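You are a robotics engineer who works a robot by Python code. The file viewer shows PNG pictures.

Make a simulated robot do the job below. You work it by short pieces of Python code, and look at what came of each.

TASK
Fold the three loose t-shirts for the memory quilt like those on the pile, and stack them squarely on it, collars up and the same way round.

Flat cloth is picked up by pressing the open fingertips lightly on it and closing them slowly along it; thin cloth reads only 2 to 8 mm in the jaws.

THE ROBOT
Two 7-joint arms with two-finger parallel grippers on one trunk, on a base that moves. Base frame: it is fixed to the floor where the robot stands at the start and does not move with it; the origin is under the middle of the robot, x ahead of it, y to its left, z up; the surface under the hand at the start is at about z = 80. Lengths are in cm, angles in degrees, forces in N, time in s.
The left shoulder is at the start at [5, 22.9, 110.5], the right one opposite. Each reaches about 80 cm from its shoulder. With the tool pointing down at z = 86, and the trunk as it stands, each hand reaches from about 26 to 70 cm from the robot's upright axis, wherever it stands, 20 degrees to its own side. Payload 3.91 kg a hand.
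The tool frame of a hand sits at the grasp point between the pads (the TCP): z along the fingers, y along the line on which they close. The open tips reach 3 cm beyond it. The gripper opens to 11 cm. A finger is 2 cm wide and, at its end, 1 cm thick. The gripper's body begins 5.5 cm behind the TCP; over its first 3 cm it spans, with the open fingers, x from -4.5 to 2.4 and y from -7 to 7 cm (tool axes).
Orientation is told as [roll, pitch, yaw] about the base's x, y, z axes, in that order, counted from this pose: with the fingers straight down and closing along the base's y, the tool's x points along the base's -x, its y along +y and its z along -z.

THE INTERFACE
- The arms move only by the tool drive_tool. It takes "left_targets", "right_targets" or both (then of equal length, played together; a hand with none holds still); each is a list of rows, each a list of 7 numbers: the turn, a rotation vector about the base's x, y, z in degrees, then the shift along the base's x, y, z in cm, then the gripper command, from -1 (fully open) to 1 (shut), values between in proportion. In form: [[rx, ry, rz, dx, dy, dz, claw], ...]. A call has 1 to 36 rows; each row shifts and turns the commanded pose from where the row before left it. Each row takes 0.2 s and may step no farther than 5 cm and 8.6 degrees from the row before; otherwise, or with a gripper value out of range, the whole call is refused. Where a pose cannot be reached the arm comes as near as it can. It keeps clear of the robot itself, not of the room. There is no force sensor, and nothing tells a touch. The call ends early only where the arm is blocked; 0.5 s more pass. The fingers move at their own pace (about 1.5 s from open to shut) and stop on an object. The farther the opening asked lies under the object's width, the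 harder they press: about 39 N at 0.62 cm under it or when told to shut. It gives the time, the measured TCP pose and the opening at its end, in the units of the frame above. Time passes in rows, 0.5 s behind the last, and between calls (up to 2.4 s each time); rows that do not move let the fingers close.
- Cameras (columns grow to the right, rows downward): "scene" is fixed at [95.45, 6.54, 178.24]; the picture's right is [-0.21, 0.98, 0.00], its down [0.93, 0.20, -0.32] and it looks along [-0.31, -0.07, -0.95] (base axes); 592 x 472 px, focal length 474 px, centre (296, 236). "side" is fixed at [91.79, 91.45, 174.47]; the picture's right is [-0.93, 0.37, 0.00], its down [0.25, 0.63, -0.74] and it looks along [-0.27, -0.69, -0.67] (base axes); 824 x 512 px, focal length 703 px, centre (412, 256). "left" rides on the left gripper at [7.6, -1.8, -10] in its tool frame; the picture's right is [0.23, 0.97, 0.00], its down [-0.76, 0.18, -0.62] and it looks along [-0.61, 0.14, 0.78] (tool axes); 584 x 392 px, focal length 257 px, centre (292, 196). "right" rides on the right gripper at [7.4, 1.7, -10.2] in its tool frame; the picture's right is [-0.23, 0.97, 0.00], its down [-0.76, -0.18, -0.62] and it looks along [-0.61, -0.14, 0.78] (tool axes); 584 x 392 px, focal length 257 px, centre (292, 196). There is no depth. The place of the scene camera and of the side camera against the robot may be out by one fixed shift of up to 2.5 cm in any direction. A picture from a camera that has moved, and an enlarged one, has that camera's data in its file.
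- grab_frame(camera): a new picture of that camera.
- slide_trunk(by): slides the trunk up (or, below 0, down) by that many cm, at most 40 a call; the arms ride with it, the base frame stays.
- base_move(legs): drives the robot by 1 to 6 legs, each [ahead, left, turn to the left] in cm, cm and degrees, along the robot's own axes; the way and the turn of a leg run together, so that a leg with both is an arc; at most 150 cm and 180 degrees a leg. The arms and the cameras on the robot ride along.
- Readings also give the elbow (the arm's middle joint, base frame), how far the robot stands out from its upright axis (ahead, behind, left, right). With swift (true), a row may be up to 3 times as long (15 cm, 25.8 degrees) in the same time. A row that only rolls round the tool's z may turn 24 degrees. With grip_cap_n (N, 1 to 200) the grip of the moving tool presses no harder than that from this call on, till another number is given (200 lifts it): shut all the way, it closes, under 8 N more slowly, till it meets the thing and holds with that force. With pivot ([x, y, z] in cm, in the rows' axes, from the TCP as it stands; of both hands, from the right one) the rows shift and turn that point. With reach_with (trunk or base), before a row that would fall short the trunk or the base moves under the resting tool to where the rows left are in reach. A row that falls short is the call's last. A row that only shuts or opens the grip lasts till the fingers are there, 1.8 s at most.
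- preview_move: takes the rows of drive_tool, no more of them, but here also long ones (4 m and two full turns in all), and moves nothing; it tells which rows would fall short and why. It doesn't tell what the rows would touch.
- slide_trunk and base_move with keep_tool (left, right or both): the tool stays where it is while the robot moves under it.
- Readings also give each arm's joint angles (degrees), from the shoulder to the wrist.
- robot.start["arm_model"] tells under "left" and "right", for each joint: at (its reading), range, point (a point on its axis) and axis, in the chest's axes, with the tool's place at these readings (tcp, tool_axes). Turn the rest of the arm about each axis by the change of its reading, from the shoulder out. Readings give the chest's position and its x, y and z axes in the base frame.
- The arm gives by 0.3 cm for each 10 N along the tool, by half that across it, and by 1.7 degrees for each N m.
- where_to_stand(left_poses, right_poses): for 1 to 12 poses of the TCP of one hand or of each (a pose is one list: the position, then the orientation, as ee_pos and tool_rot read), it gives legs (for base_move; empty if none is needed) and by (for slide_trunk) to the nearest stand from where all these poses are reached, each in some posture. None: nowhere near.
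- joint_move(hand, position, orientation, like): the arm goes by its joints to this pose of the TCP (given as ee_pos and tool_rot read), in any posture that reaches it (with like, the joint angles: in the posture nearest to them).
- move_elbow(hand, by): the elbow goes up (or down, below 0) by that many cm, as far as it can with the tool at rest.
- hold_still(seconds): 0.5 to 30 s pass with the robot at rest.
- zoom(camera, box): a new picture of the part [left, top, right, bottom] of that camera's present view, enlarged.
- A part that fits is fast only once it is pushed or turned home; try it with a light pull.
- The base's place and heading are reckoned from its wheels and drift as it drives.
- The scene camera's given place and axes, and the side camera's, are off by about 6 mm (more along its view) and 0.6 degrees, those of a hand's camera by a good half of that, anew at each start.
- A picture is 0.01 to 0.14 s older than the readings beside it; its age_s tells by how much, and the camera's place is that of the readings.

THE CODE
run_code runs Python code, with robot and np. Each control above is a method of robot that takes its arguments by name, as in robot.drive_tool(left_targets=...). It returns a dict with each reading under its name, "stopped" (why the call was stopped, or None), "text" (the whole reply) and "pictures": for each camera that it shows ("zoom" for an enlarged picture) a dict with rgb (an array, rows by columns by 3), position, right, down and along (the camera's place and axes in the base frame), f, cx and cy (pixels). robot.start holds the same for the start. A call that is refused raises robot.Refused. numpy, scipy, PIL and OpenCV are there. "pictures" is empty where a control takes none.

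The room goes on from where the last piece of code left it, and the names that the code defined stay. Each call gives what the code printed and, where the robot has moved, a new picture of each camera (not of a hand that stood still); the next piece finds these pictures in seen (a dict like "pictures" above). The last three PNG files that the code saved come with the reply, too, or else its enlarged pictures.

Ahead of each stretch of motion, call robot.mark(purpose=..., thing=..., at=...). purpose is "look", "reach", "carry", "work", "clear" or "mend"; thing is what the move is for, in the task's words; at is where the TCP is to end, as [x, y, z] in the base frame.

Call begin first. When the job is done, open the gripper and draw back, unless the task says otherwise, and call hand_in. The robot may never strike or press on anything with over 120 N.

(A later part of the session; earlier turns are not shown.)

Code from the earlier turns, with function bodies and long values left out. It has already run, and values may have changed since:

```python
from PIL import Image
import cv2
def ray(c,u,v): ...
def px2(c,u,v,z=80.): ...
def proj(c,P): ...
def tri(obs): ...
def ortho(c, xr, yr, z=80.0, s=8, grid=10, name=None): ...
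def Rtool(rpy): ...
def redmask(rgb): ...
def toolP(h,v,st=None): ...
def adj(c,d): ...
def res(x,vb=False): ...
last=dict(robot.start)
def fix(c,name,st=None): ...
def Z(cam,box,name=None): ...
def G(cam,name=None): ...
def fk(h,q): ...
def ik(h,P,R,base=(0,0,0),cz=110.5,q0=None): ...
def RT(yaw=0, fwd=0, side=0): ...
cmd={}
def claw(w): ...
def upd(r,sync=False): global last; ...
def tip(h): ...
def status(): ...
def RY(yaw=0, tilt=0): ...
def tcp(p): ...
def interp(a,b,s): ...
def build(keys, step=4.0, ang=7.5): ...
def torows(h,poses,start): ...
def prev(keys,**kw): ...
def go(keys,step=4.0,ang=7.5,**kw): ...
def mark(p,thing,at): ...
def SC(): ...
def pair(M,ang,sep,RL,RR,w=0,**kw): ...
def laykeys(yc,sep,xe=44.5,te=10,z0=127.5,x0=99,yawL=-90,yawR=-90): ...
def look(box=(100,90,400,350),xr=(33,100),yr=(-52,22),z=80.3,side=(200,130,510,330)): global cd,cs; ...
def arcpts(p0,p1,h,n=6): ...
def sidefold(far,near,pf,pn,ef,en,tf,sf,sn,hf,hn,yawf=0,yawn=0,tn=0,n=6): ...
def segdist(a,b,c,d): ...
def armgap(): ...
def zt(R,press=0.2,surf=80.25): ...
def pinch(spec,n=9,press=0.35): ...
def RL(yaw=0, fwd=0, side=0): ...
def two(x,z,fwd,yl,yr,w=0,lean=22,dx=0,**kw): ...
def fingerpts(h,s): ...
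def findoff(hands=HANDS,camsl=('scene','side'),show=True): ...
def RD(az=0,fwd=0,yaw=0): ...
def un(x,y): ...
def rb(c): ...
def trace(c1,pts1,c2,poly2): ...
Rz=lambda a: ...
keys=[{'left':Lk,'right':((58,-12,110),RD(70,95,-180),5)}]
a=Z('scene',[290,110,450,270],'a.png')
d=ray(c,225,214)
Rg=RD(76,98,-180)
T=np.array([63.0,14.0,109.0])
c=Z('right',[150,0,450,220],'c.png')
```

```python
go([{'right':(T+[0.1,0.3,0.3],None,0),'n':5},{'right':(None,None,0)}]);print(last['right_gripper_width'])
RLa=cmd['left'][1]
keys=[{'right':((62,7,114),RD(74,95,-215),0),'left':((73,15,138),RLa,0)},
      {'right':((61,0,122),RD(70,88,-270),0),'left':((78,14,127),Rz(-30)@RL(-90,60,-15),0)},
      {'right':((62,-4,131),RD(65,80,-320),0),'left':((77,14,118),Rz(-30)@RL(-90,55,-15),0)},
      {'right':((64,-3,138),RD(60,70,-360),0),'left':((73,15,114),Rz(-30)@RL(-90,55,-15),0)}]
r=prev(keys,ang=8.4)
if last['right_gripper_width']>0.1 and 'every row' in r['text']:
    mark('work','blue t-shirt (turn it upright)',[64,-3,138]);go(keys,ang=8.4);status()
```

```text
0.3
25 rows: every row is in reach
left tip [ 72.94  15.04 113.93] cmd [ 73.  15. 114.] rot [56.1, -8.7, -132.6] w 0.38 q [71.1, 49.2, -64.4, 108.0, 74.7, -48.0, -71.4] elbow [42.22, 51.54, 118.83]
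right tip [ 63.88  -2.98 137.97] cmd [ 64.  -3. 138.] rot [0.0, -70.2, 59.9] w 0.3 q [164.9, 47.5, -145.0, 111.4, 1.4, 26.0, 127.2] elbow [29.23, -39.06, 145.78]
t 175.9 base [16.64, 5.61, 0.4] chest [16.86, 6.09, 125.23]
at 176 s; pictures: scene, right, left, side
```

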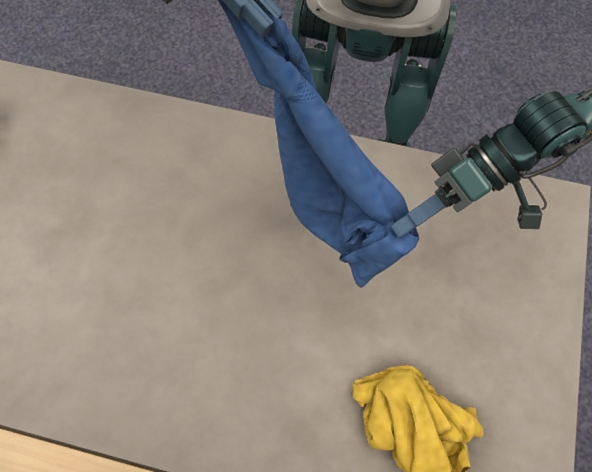

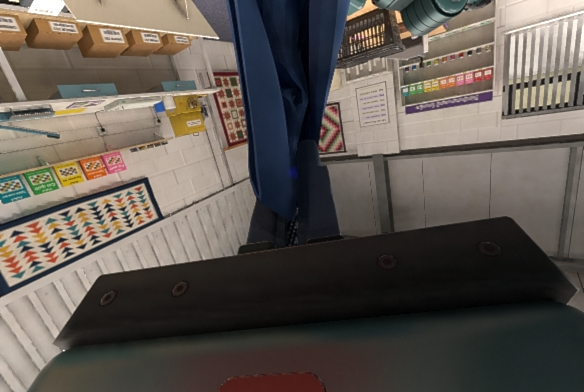

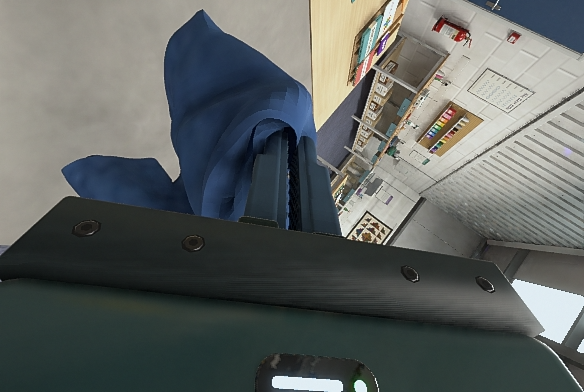

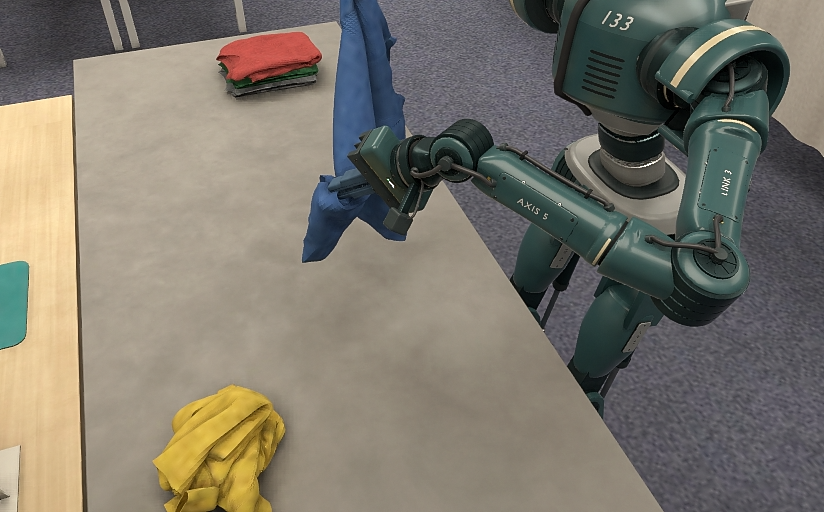

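```python
mark('reach','blue t-shirt other sleeve',[66,10,105])
keys=[{'left':((72.5,15.5,114),None,6),'n':3},{'left':((68,22,115),RD(-55,62,-90),6),'right':((66,-3,142),None,0)},{'left':((64,28,112),RD(-62,85,-90),6)}]
r=prev(keys)
if 'every row' in r['text']:
    go(keys);upd(robot.hold_still(seconds=1.5));status()
    c=Z('left',[60,0,520,260]);Image.fromarray(np.clip(np.rot90(c['rgb'],1)*1.4,0,255).astype(np.uint8)).resize((588,876),Image.BICUBIC).save('c.png')
    b=Z('side',[250,0,490,300],'b.png')
```

```text
10 rows: every row is in reach
left tip [ 63.88  28.05 111.91] cmd [ 64.  28. 112.] rot [84.7, 0.1, -152.0] w 6.0 q [10.0, 69.1, -17.0, 109.6, 148.6, -38.6, -171.5] elbow [25.42, 57.91, 113.84]
right tip [ 65.96  -2.97 141.99] cmd [ 66.  -3. 142.] rot [-0.4, -70.2, 60.3] w 0.3 q [159.4, 46.6, -135.9, 101.8, -7.7, 32.4, 137.3] elbow [31.08, -38.32, 145.34]
t 179.9 base [16.64, 5.61, 0.4] chest [16.73, 5.97, 125.16]
at 180 s; pictures: scene, right, left, side, c.png, b.png
```

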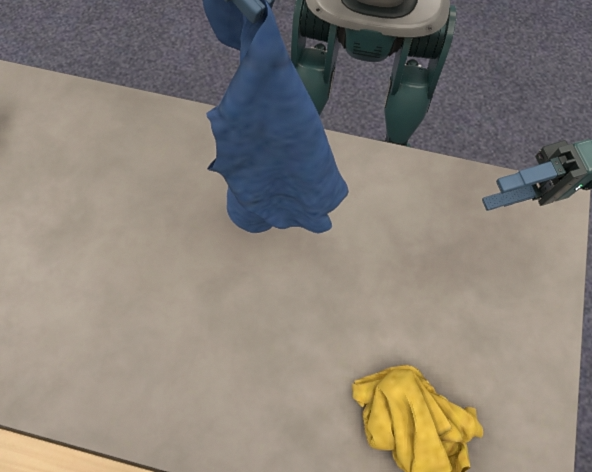

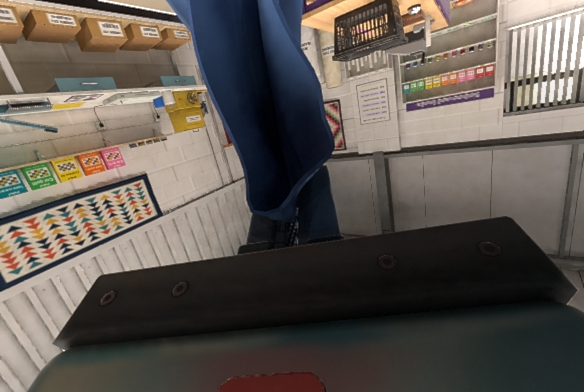

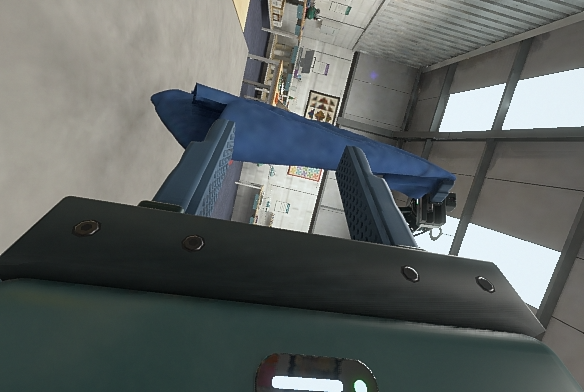

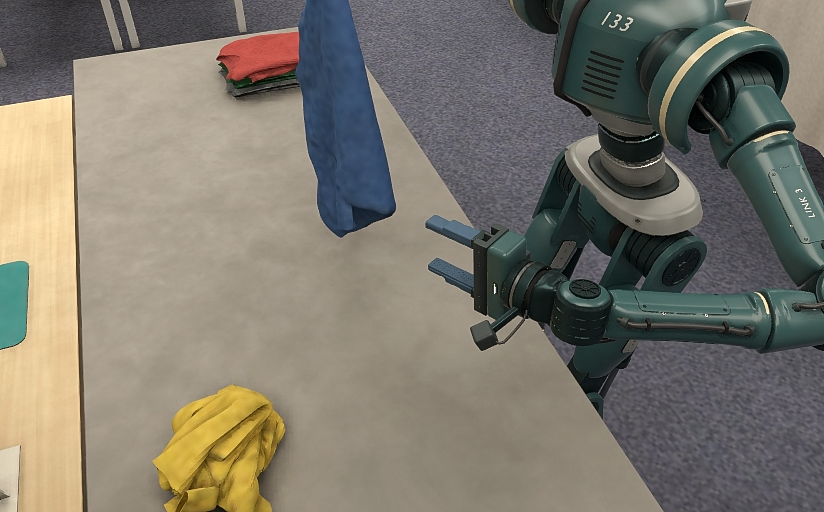

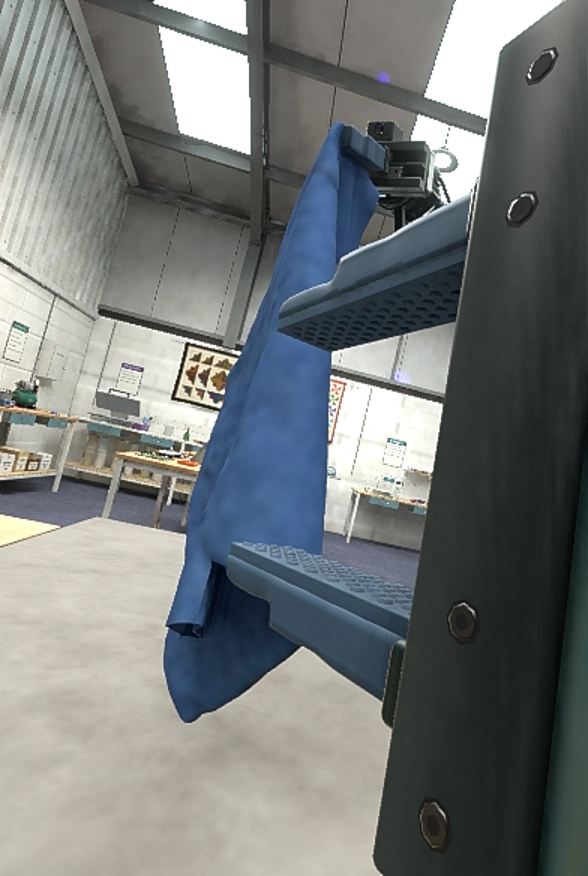

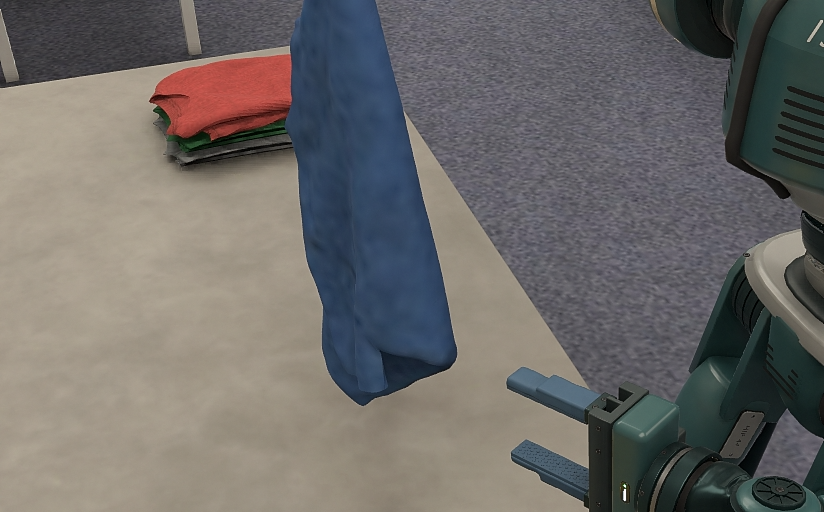

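```python
a=Z('scene',[170,0,380,250],'a.png');b=Z('side',[290,120,420,250],'b.png')
c=Z('left',[130,60,260,170]);Image.fromarray(np.clip(np.rot90(c['rgb'],1)*1.4,0,255).astype(np.uint8)).resize((588,876),Image.BICUBIC).save('c.png')
```

```text
at 183 s; pictures: a.png, b.png, c.png
```

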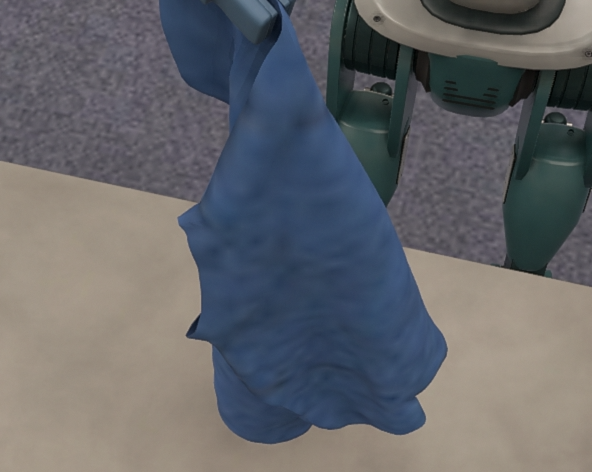

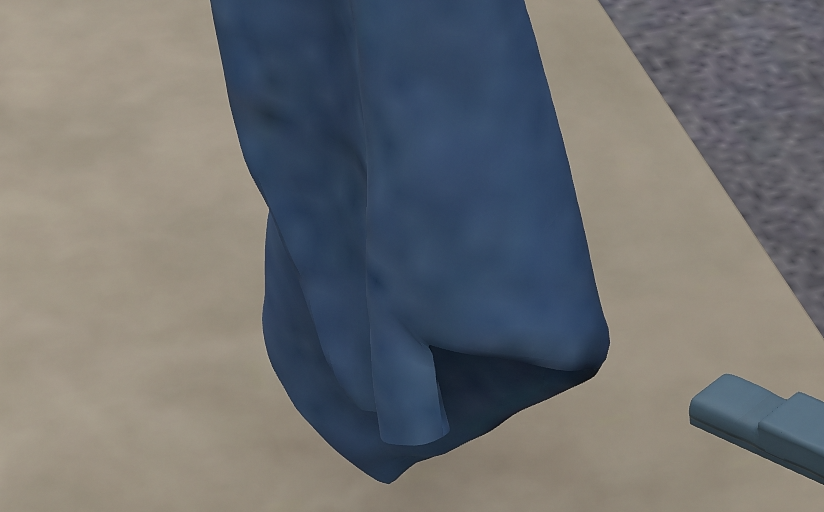

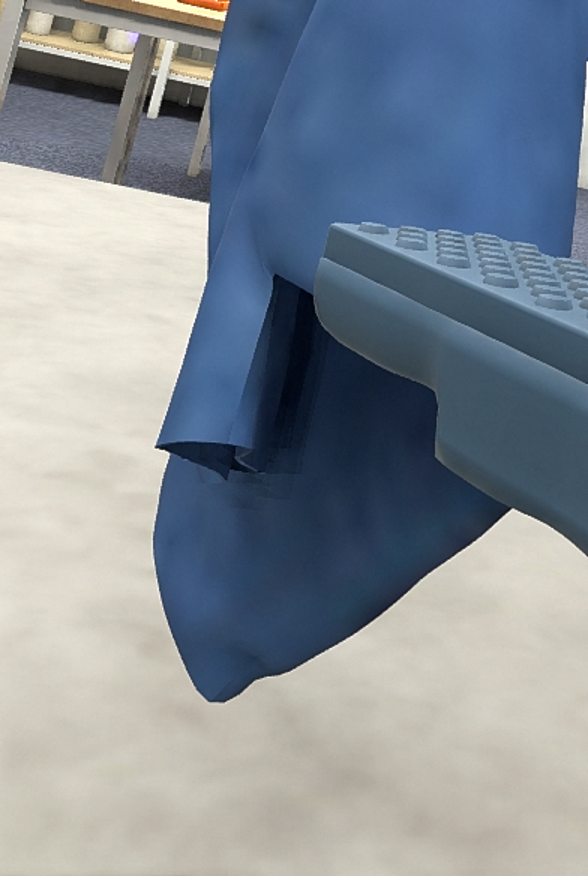

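```python
def enh(im,name):
    g=cv2.cvtColor(im,cv2.COLOR_RGB2LAB);g[...,0]=cv2.createCLAHE(5,(4,4)).apply(g[...,0]);o=cv2.cvtColor(g,cv2.COLOR_LAB2RGB);Image.fromarray(o).save(name)
a2=Z('scene',[185,85,305,245]);enh(a2['rgb'],'a.png')
b2=Z('side',[270,0,410,130]);enh(b2['rgb'],'b.png')
c2=Z('right',[140,0,400,230]);enh(c2['rgb'],'c.png')
for uv in[(178,220),(187,334),(270,443),(425,420),(446,350)]:
    d=ray(a,*uv);p=a['position'];print(uv,[(p+d*(x-p[0])/d[0]).round(1).tolist() for x in(64,68,72)])
print(tri([(rb(b),388,483),(c,*un(215,700))]),tri([(rb(b),380,440),(c,*un(157,447))]),tri([(rb(b),380,440),(rb(a),400,435)]),tri([(rb(b),608,345),(rb(a),446,350)]),tri([(rb(b),388,483),(rb(a),275,443)]))
```

```text
(178, 220) [[64.0, -11.9, 120.8], [68.0, -9.6, 127.9], [72.0, -7.2, 134.9]]
(187, 334) [[64.0, -14.6, 101.0], [68.0, -11.9, 110.6], [72.0, -9.2, 120.2]]
(270, 443) [[64.0, -9.1, 72.6], [68.0, -7.1, 85.9], [72.0, -5.1, 99.2]]
(425, 420) [[64.0, 8.2, 91.2], [68.0, 7.9, 102.1], [72.0, 7.7, 113.0]]
(446, 350) [[64.0, 8.4, 108.3], [68.0, 8.1, 117.0], [72.0, 7.8, 125.6]]
(array([66.59924421, -2.86138295, 87.34091681]), [[1.4, -2.1], [-1.5, -2.3]]) (array([69.0781588 ,  5.75602553, 97.77786063]), [[2.9, -4.0], [-2.9, -5.3]]) (array([69.32353036,  6.22424699, 98.02375325]), [[0.4, -0.2], [-0.0, 0.1]]) (array([ 60.95104578,   8.71874733, 101.83949998]), [[-18.1, 11.7], [2.0, -9.8]]) (array([66.7126247 , -6.8915772 , 83.19013782]), [[-21.9, 11.1], [2.2, -10.8]])
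at 186 s; pictures: a.png, b.png, c.png
```

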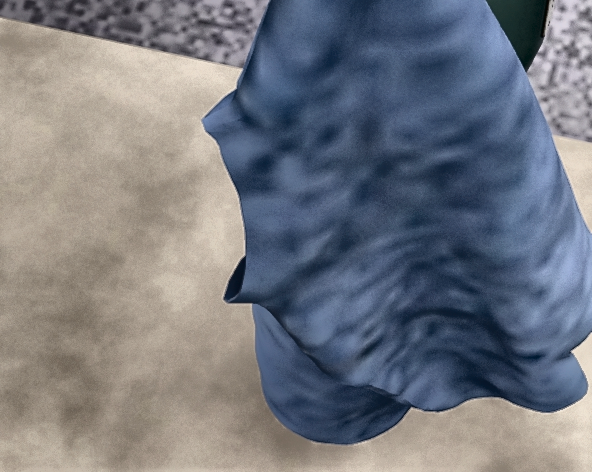

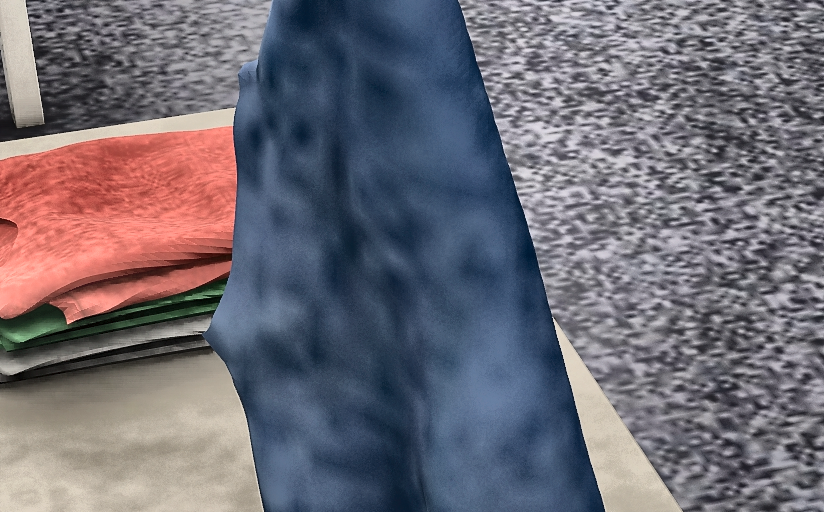

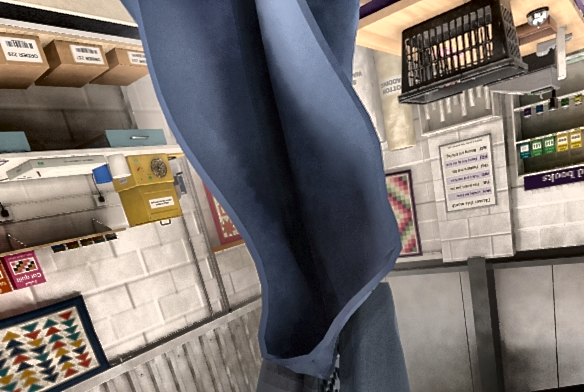

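```python
mark('reach','blue t-shirt other sleeve',[69,8,100.5])
Rg=RD(-78,90,0)
keys=[{'left':((66.2,19,100.5),Rg,6)}]
r=prev(keys)
if 'every row' in r['text']:
    go(keys);status()
    c=Z('left',[130,0,460,220]);Image.fromarray(np.clip(np.rot90(c['rgb'],2)*1.3,0,255).astype(np.uint8)).save('c.png')
    a=Z('scene',[250,150,370,260],'a.png');b=Z('side',[290,150,420,250],'b.png')
```

```text
13 rows: every row is in reach
left tip [ 66.2   19.15 100.39] cmd [ 66.2  19.  100.5] rot [-18.1, -89.9, -59.8] w 6.0 q [26.1, 43.5, -37.4, 82.9, 143.4, -57.8, -97.1] elbow [33.14, 49.65, 104.84]
right tip [ 65.95  -2.97 142.  ] cmd [ 66.  -3. 142.] rot [-0.5, -70.2, 60.3] w 0.3 q [159.4, 46.7, -135.9, 101.9, -7.7, 32.3, 137.2] elbow [31.34, -38.34, 145.56]
t 188.7 base [16.64, 5.61, 0.4] chest [16.81, 6.04, 125.21]
at 189 s; pictures: scene, left, side, c.png, a.png, b.png
```

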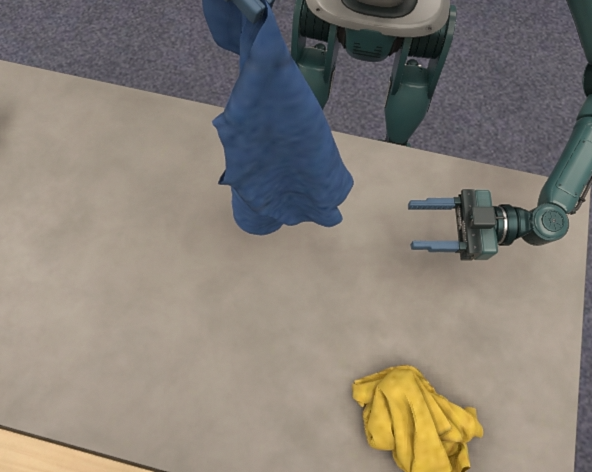

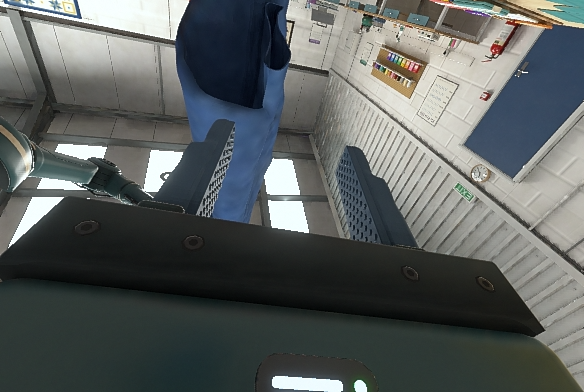

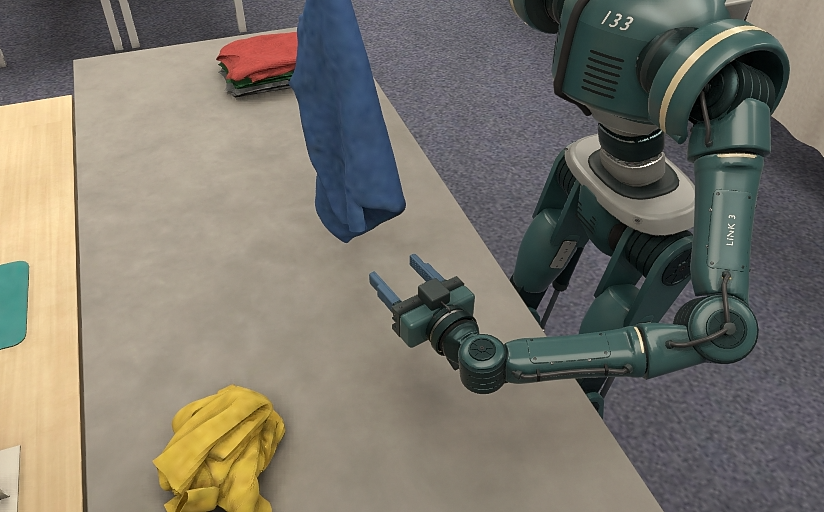

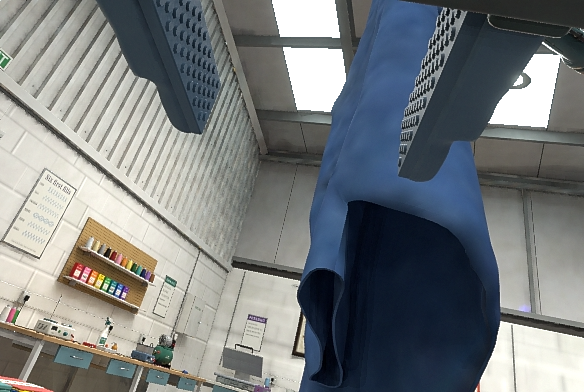

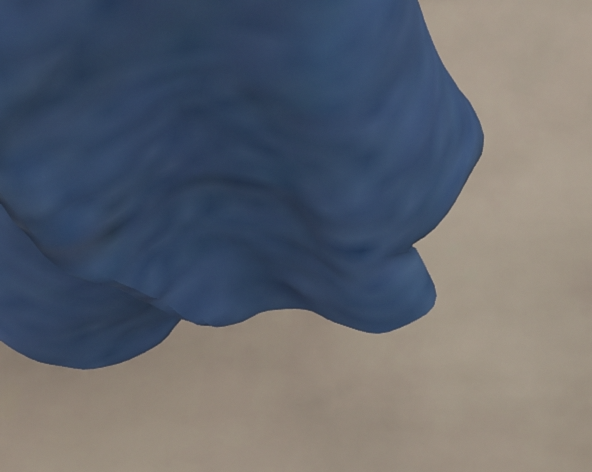

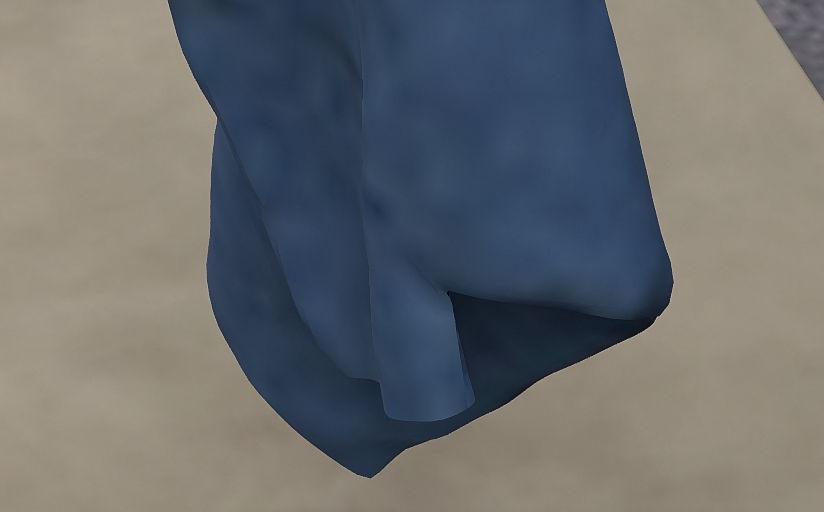

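```python
print(tri([(c,264,122),(rb(b),430,421)]),tri([(c,264,122),(rb(b),430,421),(rb(a),405,325)]))
print(tri([(c,254,7),(rb(a),215,326)]),tri([(c,254,7),(rb(b),360,378)]))
print('armpit',tri([(c,584-347,392-202),(rb(b),448,291),(rb(a),412,246)]))
```

```text
(array([67.66413627,  7.63976631, 98.6245244 ]), [[2.6, -0.7], [3.6, -2.6]]) (array([67.90852989,  7.16141467, 98.45564739]), [[6.4, -5.9], [-8.3, -5.9], [7.7, -11.5]])
(array([68.14391584, -0.89866221, 94.40993649]), [[9.5, -1.3], [0.8, -13.3]]) (array([ 6.76911487e+01, -5.56552001e-02,  9.44587767e+01]), [[4.0, -1.1], [5.7, -4.4]])
armpit (array([ 66.78120297,   6.60530685, 102.6700474 ]), [[-3.1, 0.3], [-4.2, 1.9], [0.4, 0.6]])
at 189 s; pictures: none, as the robot has not moved
```

```python
Rg=RD(-87,92,0);T=np.array([68.4,1.0,96.8])
go([{'left':(T-10*Rg[:,2],Rg,5.5)},{'left':(T,Rg,5.5),'step':3}]);status()
c=Z('left',[130,0,460,220]);Image.fromarray(np.clip(np.rot90(c['rgb'],2)*1.3,0,255).astype(np.uint8)).save('c.png')
```

```text
left tip [68.31  1.04 96.7 ] cmd [68.4  1.  96.8] rot [172.9, -88.0, 100.3] w 5.53 q [37.2, 16.5, -48.2, 61.6, 135.6, -58.1, -102.2] elbow [40.93, 36.31, 101.95]
right tip [ 65.97  -2.98 141.98] cmd [ 66.  -3. 142.] rot [-0.4, -70.2, 60.3] w 0.3 q [159.3, 46.8, -136.0, 102.1, -7.8, 32.1, 137.2] elbow [31.34, -38.34, 145.56]
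t 192.0 base [16.64, 5.61, 0.4] chest [16.89, 6.04, 125.33]
at 192 s; pictures: scene, left, side, c.png
```

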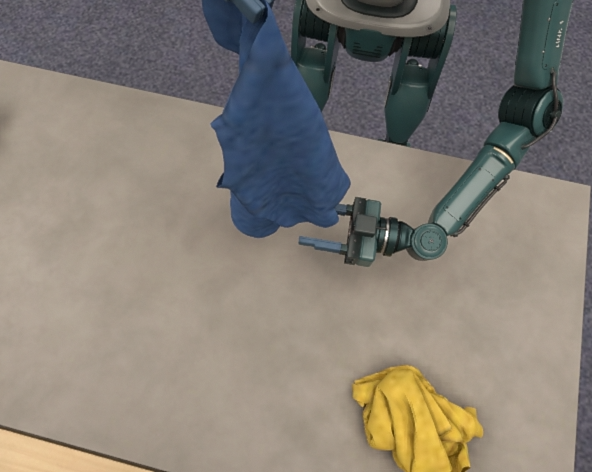

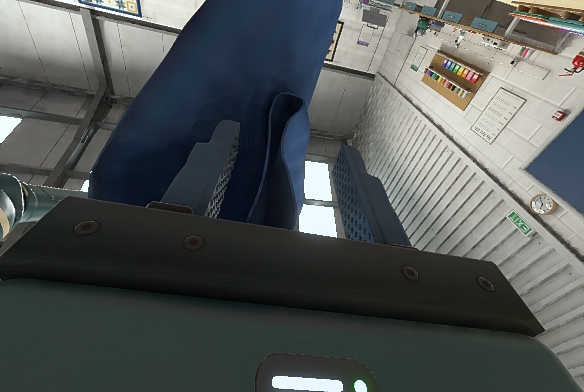

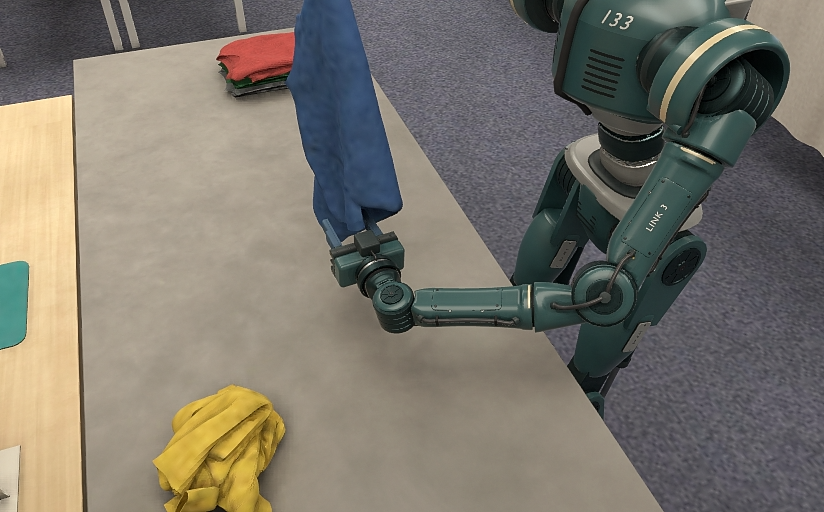

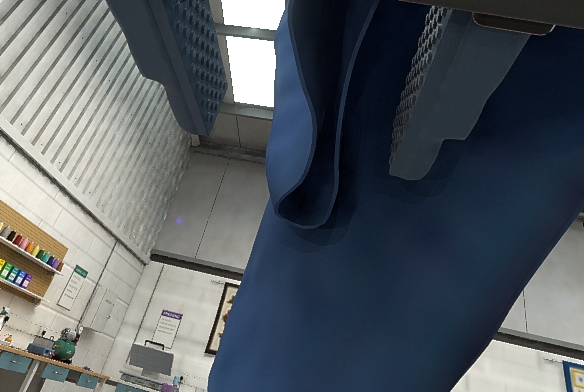

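```python
go([{'left':(T+[0,0,0.2],None,0),'n':5},{'left':(None,None,0)}]);print(last['left_gripper_width'])
keys=[{'left':((77,4,104),RD(-75,88,-15),0),'right':((60,2,141),RD(62,68,-360),0)},
      {'left':((87,12,116),RD(-55,82,-35),0),'right':((53,11,136),RD(66,62,-360),0)},
      {'left':((91,22,130),RD(-40,78,-50),0),'right':((49.5,20,131),RD(70,60,-360),0)}]
r=prev(keys)
if last['left_gripper_width']>0.1 and 'every row' in r['text']:
    mark('work','blue t-shirt (spread it)',[91,22,130]);go(keys);status()
```

```text
0.28
13 rows: every row is in reach
left tip [ 90.97  21.88 130.07] cmd [ 91.  22. 130.] rot [74.8, -38.9, -120.2] w 0.28 q [85.3, 34.7, -60.3, 63.3, 99.9, -37.2, -75.1] elbow [48.01, 45.17, 123.71]
right tip [ 49.27  19.89 130.95] cmd [ 49.5  20.  131. ] rot [-0.1, -59.9, 70.2] w 0.3 q [163.0, 15.5, -122.1, 122.6, -5.2, 3.8, 159.0] elbow [32.06, -23.51, 153.78]
t 203.1 base [16.64, 5.61, 0.4] chest [16.91, 6.13, 124.99]
at 203 s; pictures: scene, right, left, side
```

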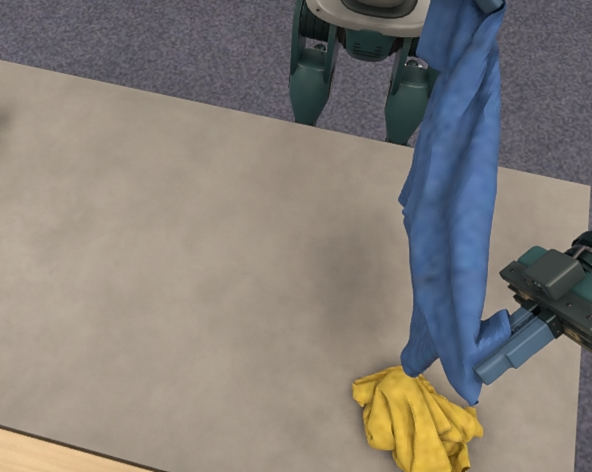

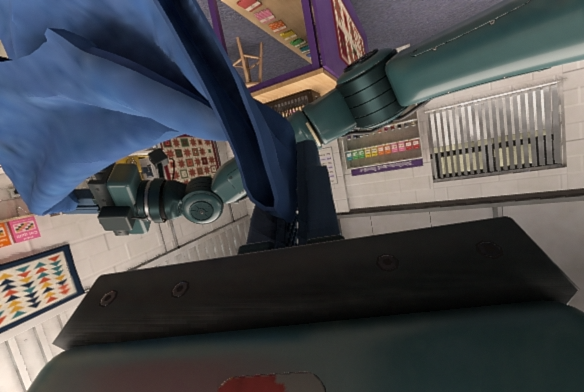

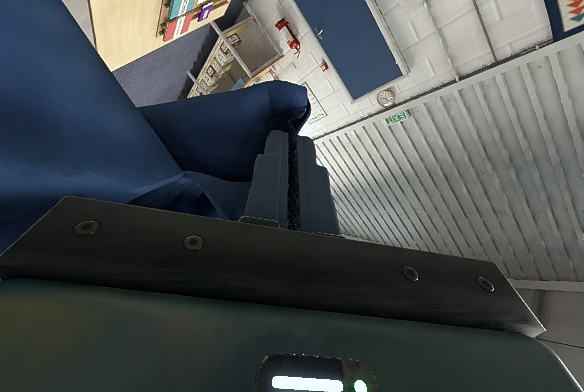

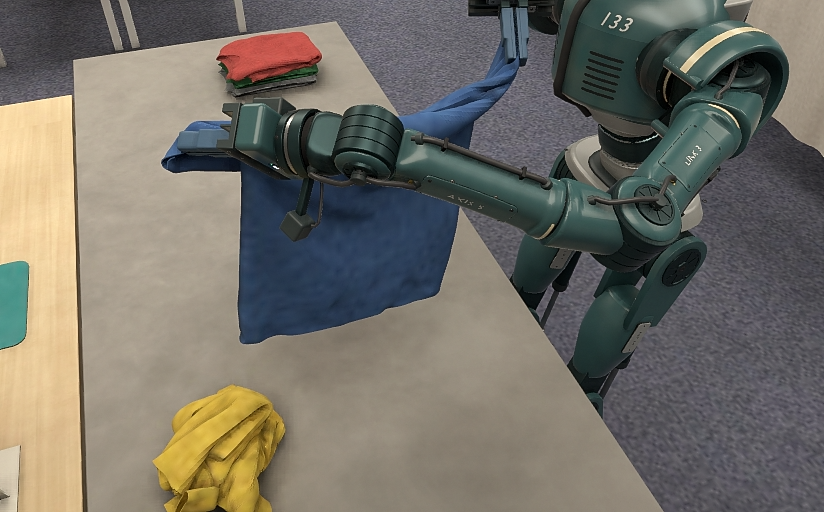

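```python
c=Z('right',[0,0,260,190]);enh(np.ascontiguousarray(np.rot90(c['rgb'],2)),'c.png')
a=Z('scene',[370,0,540,410],'a.png')
C=SC()
for uv in[(240,342),(440,293)]:
    d=ray(C['side'],*uv);p=C['side']['position'];print([(p+d*(y-p[1])/d[1]).round(1).tolist() for y in(18,21,24)])
print(tri([(C['side'],241,342),(C['scene'],408,374)]))
```

```text
[[89.3, 18.0, 92.6], [89.4, 21.0, 95.9], [89.5, 24.0, 99.2]]
[[56.8, 18.0, 90.7], [58.2, 21.0, 94.1], [59.6, 24.0, 97.5]]
(array([89.15583227, 22.54648991, 97.55119814]), [[1.0, -0.4], [-0.1, 0.9]])
at 205 s; pictures: c.png, a.png
```

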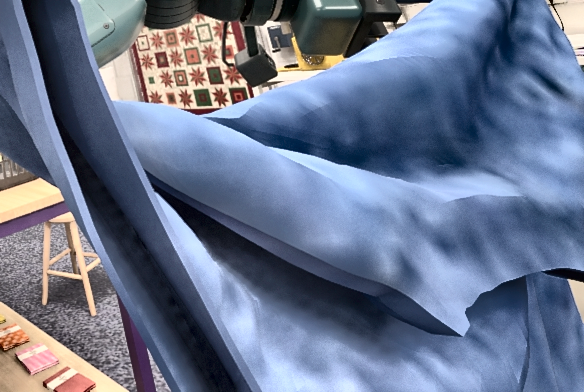

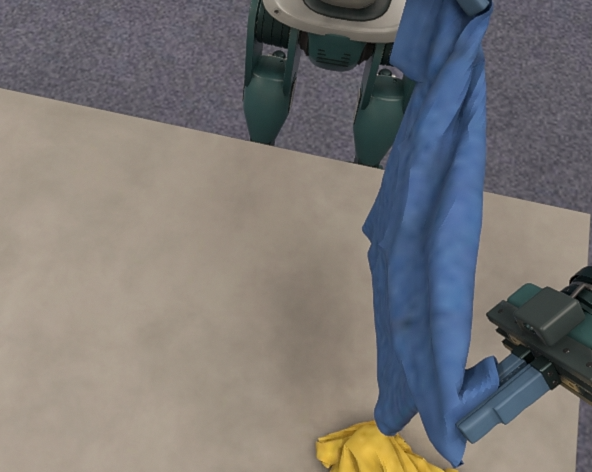

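```python
mark('carry','blue t-shirt (lay it out)',[87,-29,86])
upd(robot.base_move(legs=[[0,-22,0]]),True)
upd(robot.slide_trunk(by=-11),True);status()
def lay1(y,z,s):
    return {'left':((87,y+1,z),RD(-40+10*s,78-23*s,-50-10*s),0),'right':((45.5,y-1,z),RD(70,60-15*s,-360),0)}
keys=[lay1(3,115,0),lay1(-3,110,.1),lay1(-13,102,.4),lay1(-22,95,.7),lay1(-27,90.5,.9),lay1(-28,84,1)]
r=prev(keys)
```

```text
left tip [ 90.98  -0.63 119.03] cmd [ 90.98  -0.63 119.03] rot [74.9, -38.9, -120.2] w 0.28 q [85.3, 34.9, -60.5, 63.4, 100.1, -37.1, -75.1] elbow [48.34, 22.64, 112.87]
right tip [ 49.47  -2.76 120.09] cmd [ 49.47  -2.76 120.09] rot [-0.1, -60.1, 70.2] w 0.3 q [162.9, 15.5, -122.1, 122.5, -6.0, 3.8, 159.8] elbow [31.98, -46.34, 142.62]
t 210.2 base [17.16, -16.42, 0.5] chest [16.86, -16.77, 114.02]
16 rows: right hand would fall short: row 7, 8, 9, 10, 11, 12, 13, 14, 15, 16 (row 7: joint 4 at its end (1 is at the shoulder); short by 1.1 cm and 0.0 degrees; another posture of the arm reaches the last pose; with reach_with the robot looks for a place from which the rows are in reach)
at 210 s; pictures: scene, right, left, side
```

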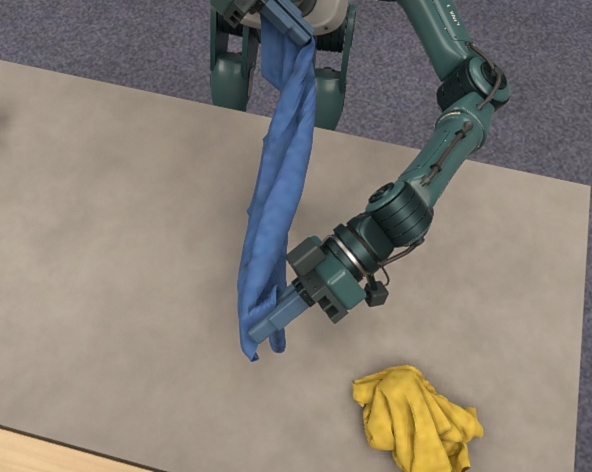

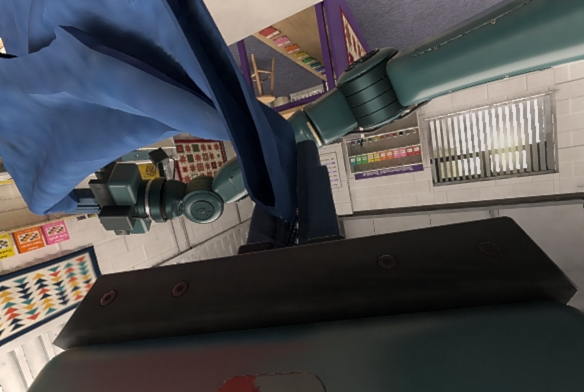

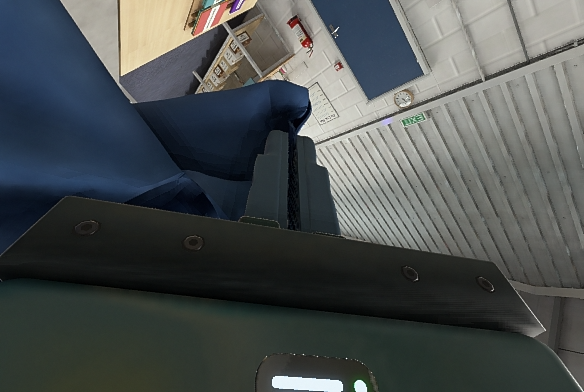

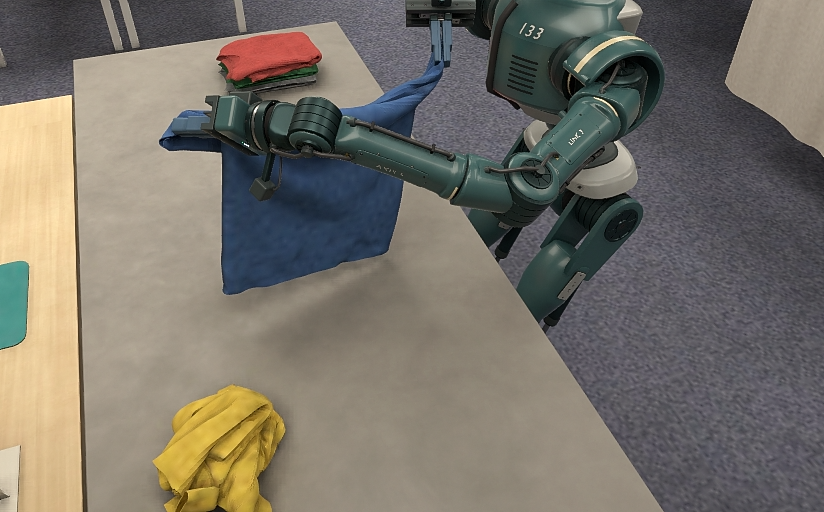

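```python
def lay1(y,z,s):
    t=min(1,s*2.5)
    return {'left':((88,y+1,z),RD(-40+10*s,78-23*s,-50-10*s),0),'right':((46.5,y-1,z),RD(70+25*t,60-25*t,-360),0)}
keys=[lay1(1,115,0.1),lay1(-4,110,.2),lay1(-13,102,.45),lay1(-22,95,.7),lay1(-27,90.5,.9),lay1(-28,84,1)]
r=prev(keys)
if 'every row' in r['text']: go(keys,step=3.5);status();look(box=(100,90,400,390),xr=(33,102),yr=(-48,22),side=(130,110,500,340))
```

```text
14 rows: every row is in reach
left tip [ 88.13 -27.25  83.98] cmd [ 88. -27.  84.] rot [51.2, -24.1, -102.0] w 0.28 q [67.7, -6.2, -80.8, 38.4, 41.5, -27.9, -28.9] elbow [50.47, 1.4, 102.89]
right tip [ 46.36 -29.1   83.86] cmd [ 46.5 -29.   84. ] rot [-0.1, -34.8, 95.1] w 0.31 q [111.6, 57.3, -144.1, 132.6, -80.1, 25.5, 139.1] elbow [39.49, -64.65, 119.24]
t 215.1 base [17.16, -16.42, 0.5] chest [16.98, -16.62, 114.07]
at 215 s; pictures: scene, right, left, side, a.png, b.png
```

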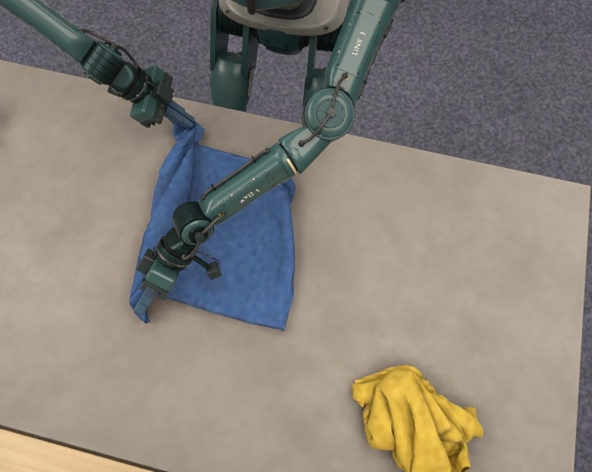

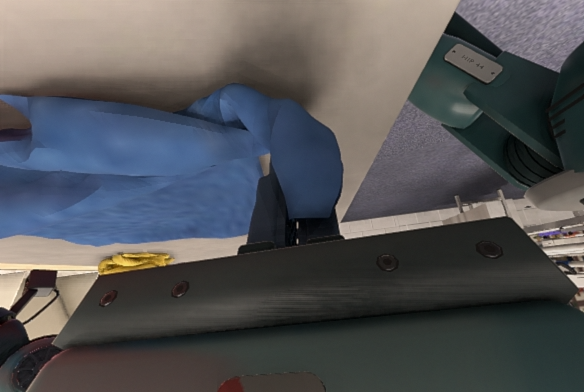

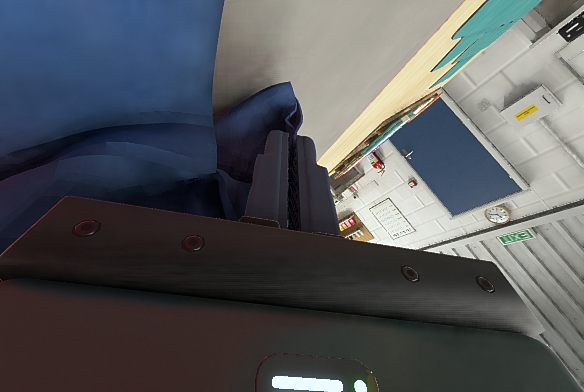

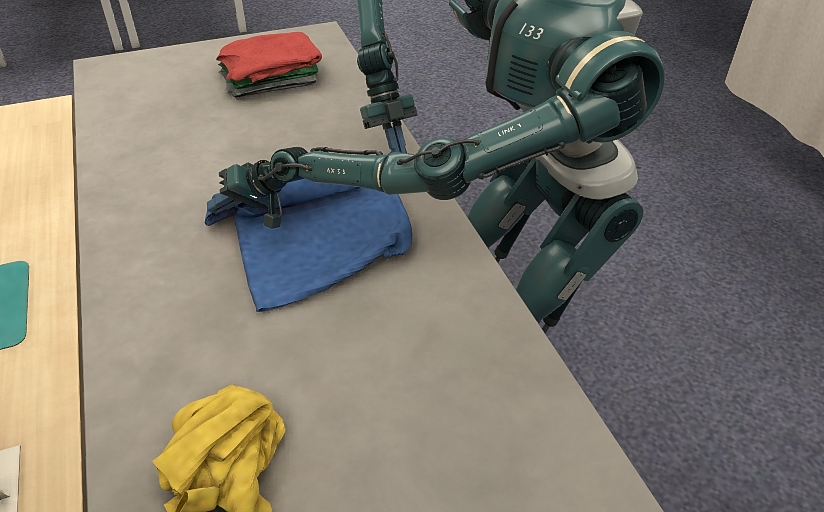

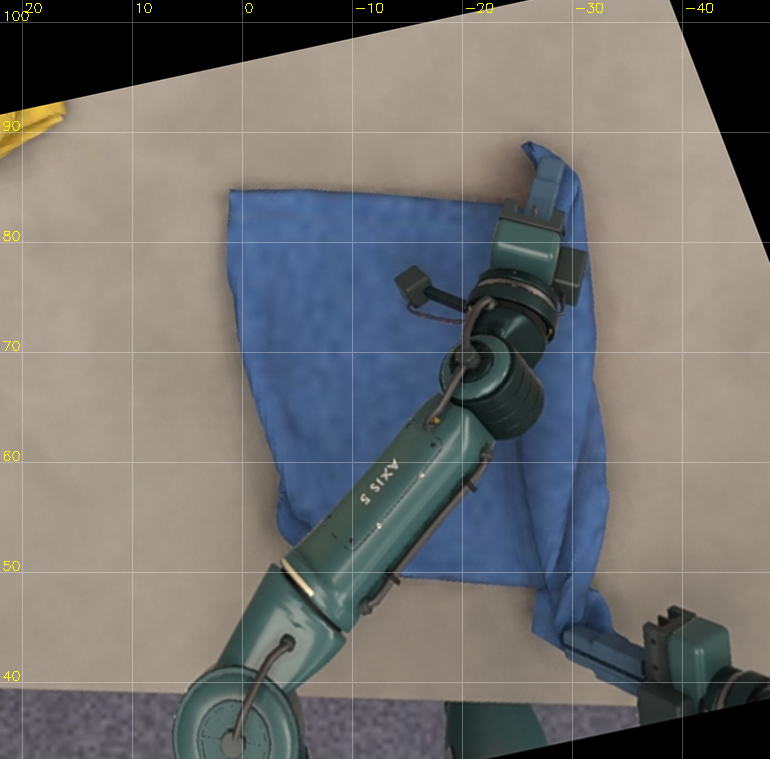

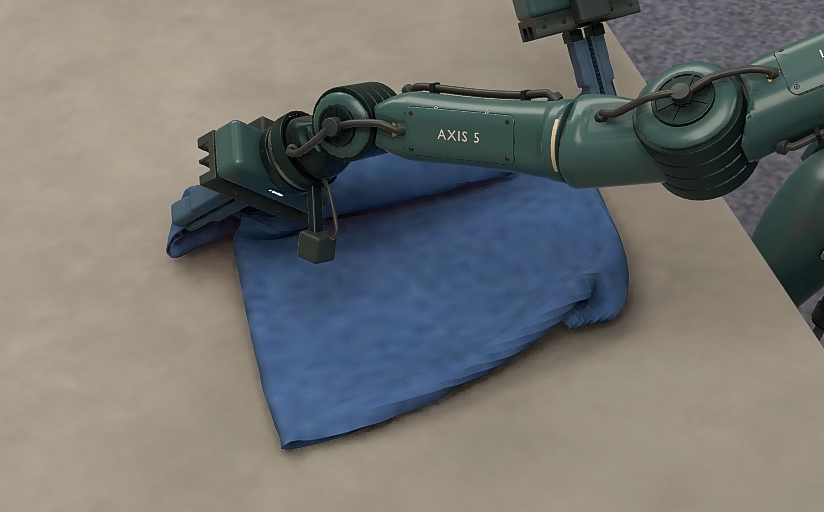

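```python
mark('clear','blue t-shirt',[70,-5,98])
keys=[{'left':((88,-27,84.6),None,4),'right':((46.5,-29,84.3),None,4),'n':3},
      {'left':((83,-23,90),RD(-30,50,-55),4.5),'right':((46.5,-34,90),RD(95,30,-365),4.5)},
      {'left':((62,8,97),RD(-20,25,-40),4.5),'right':((56,-48,96),RD(70,20,-385),4.5)}]
r=prev(keys)
if 'every row' in r['text']: go(keys);status();look(box=(100,90,400,390),xr=(33,102),yr=(-48,22),side=(170,130,450,330))
```

```text
16 rows: every row is in reach
left tip [61.84  7.95 97.05] cmd [62.  8. 97.] rot [16.8, -19.0, -63.2] w 4.48 q [70.9, 67.0, -62.9, 124.4, 74.9, -81.1, -5.6] elbow [34.91, 34.31, 111.13]
right tip [ 56.06 -48.04  95.81] cmd [ 56. -48.  96.] rot [9.1, -18.0, 43.3] w 4.48 q [114.5, 83.7, -112.0, 117.5, -74.2, 75.0, 167.4] elbow [27.28, -69.84, 115.88]
t 219.1 base [17.16, -16.42, 0.5] chest [16.94, -16.72, 114.37]
at 219 s; pictures: scene, right, left, side, a.png, b.png
```

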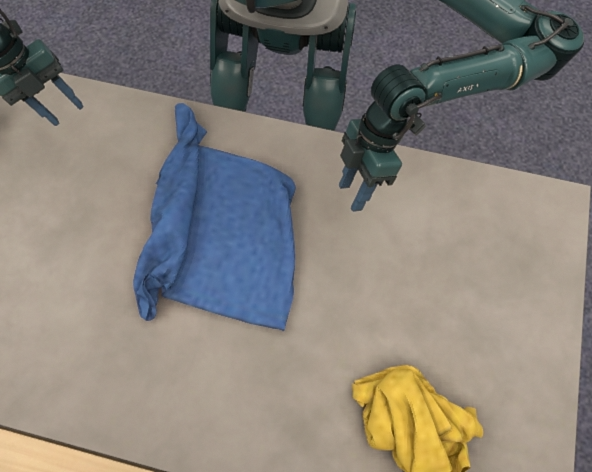

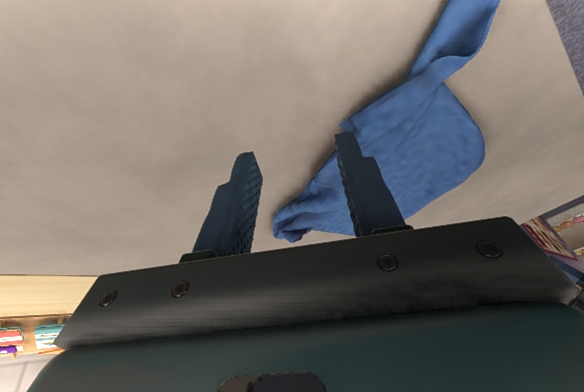

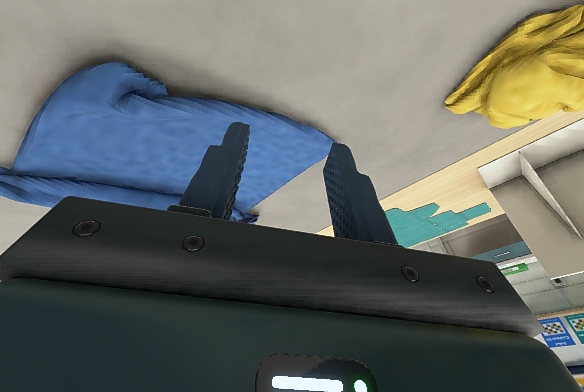

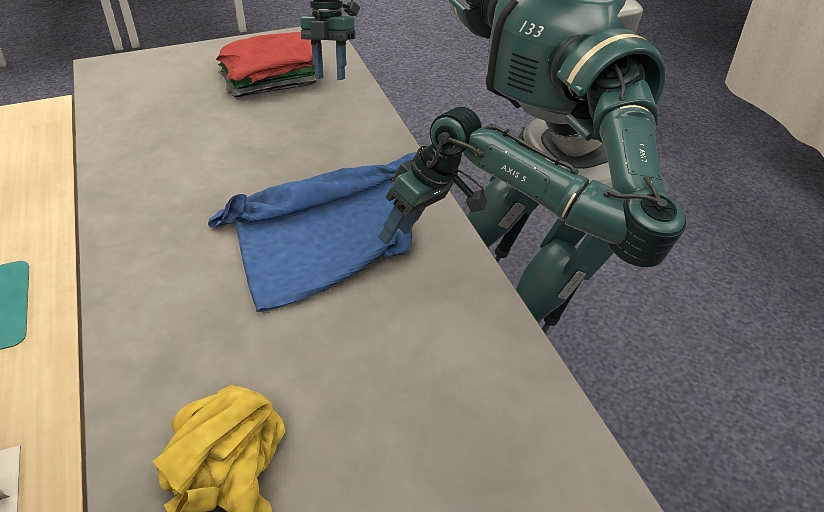

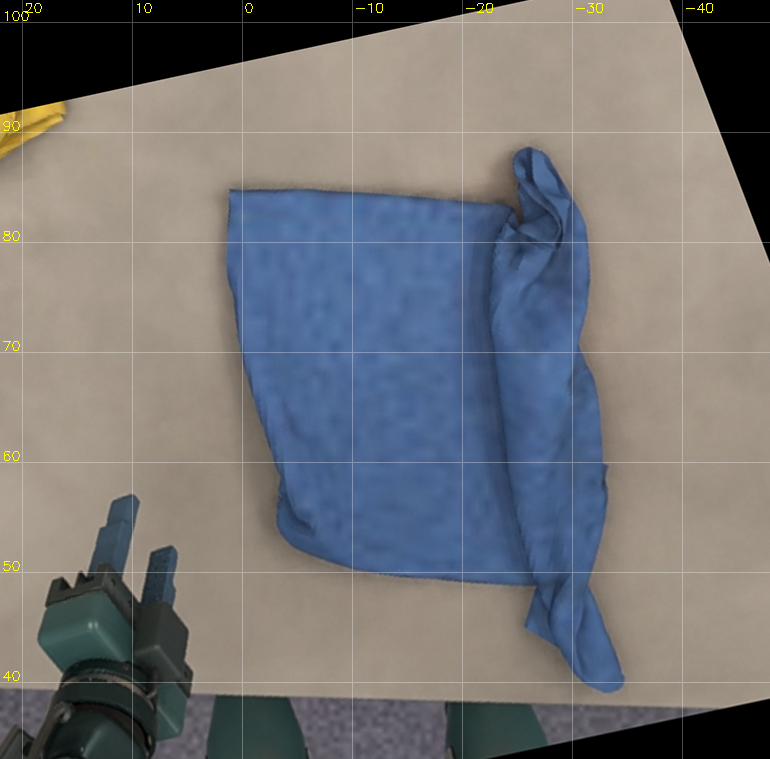

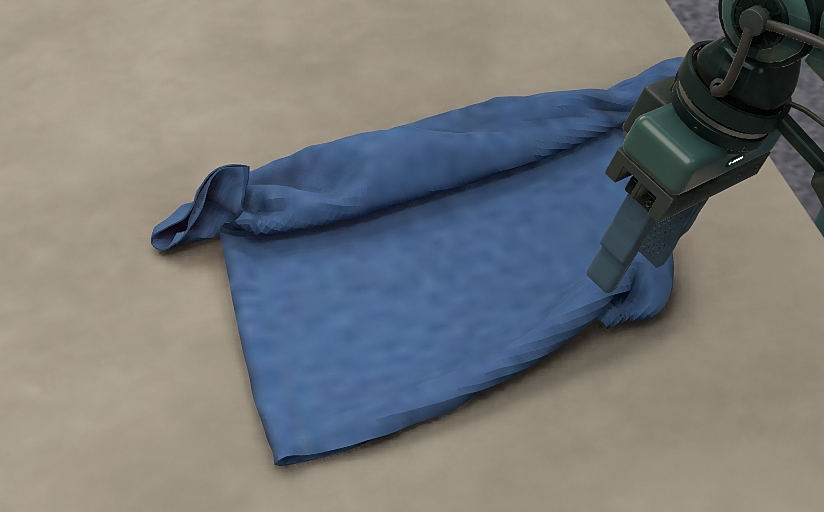

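```python
a=Z('scene',[115,95,255,215]);enh(a['rgb'],'a.png');b=Z('scene',[105,205,245,325]);enh(b['rgb'],'b.png');c=Z('right',[255,0,525,255]);enh(c['rgb'],'c.png')
```

```text
at 219 s; pictures: a.png, b.png, c.png
```

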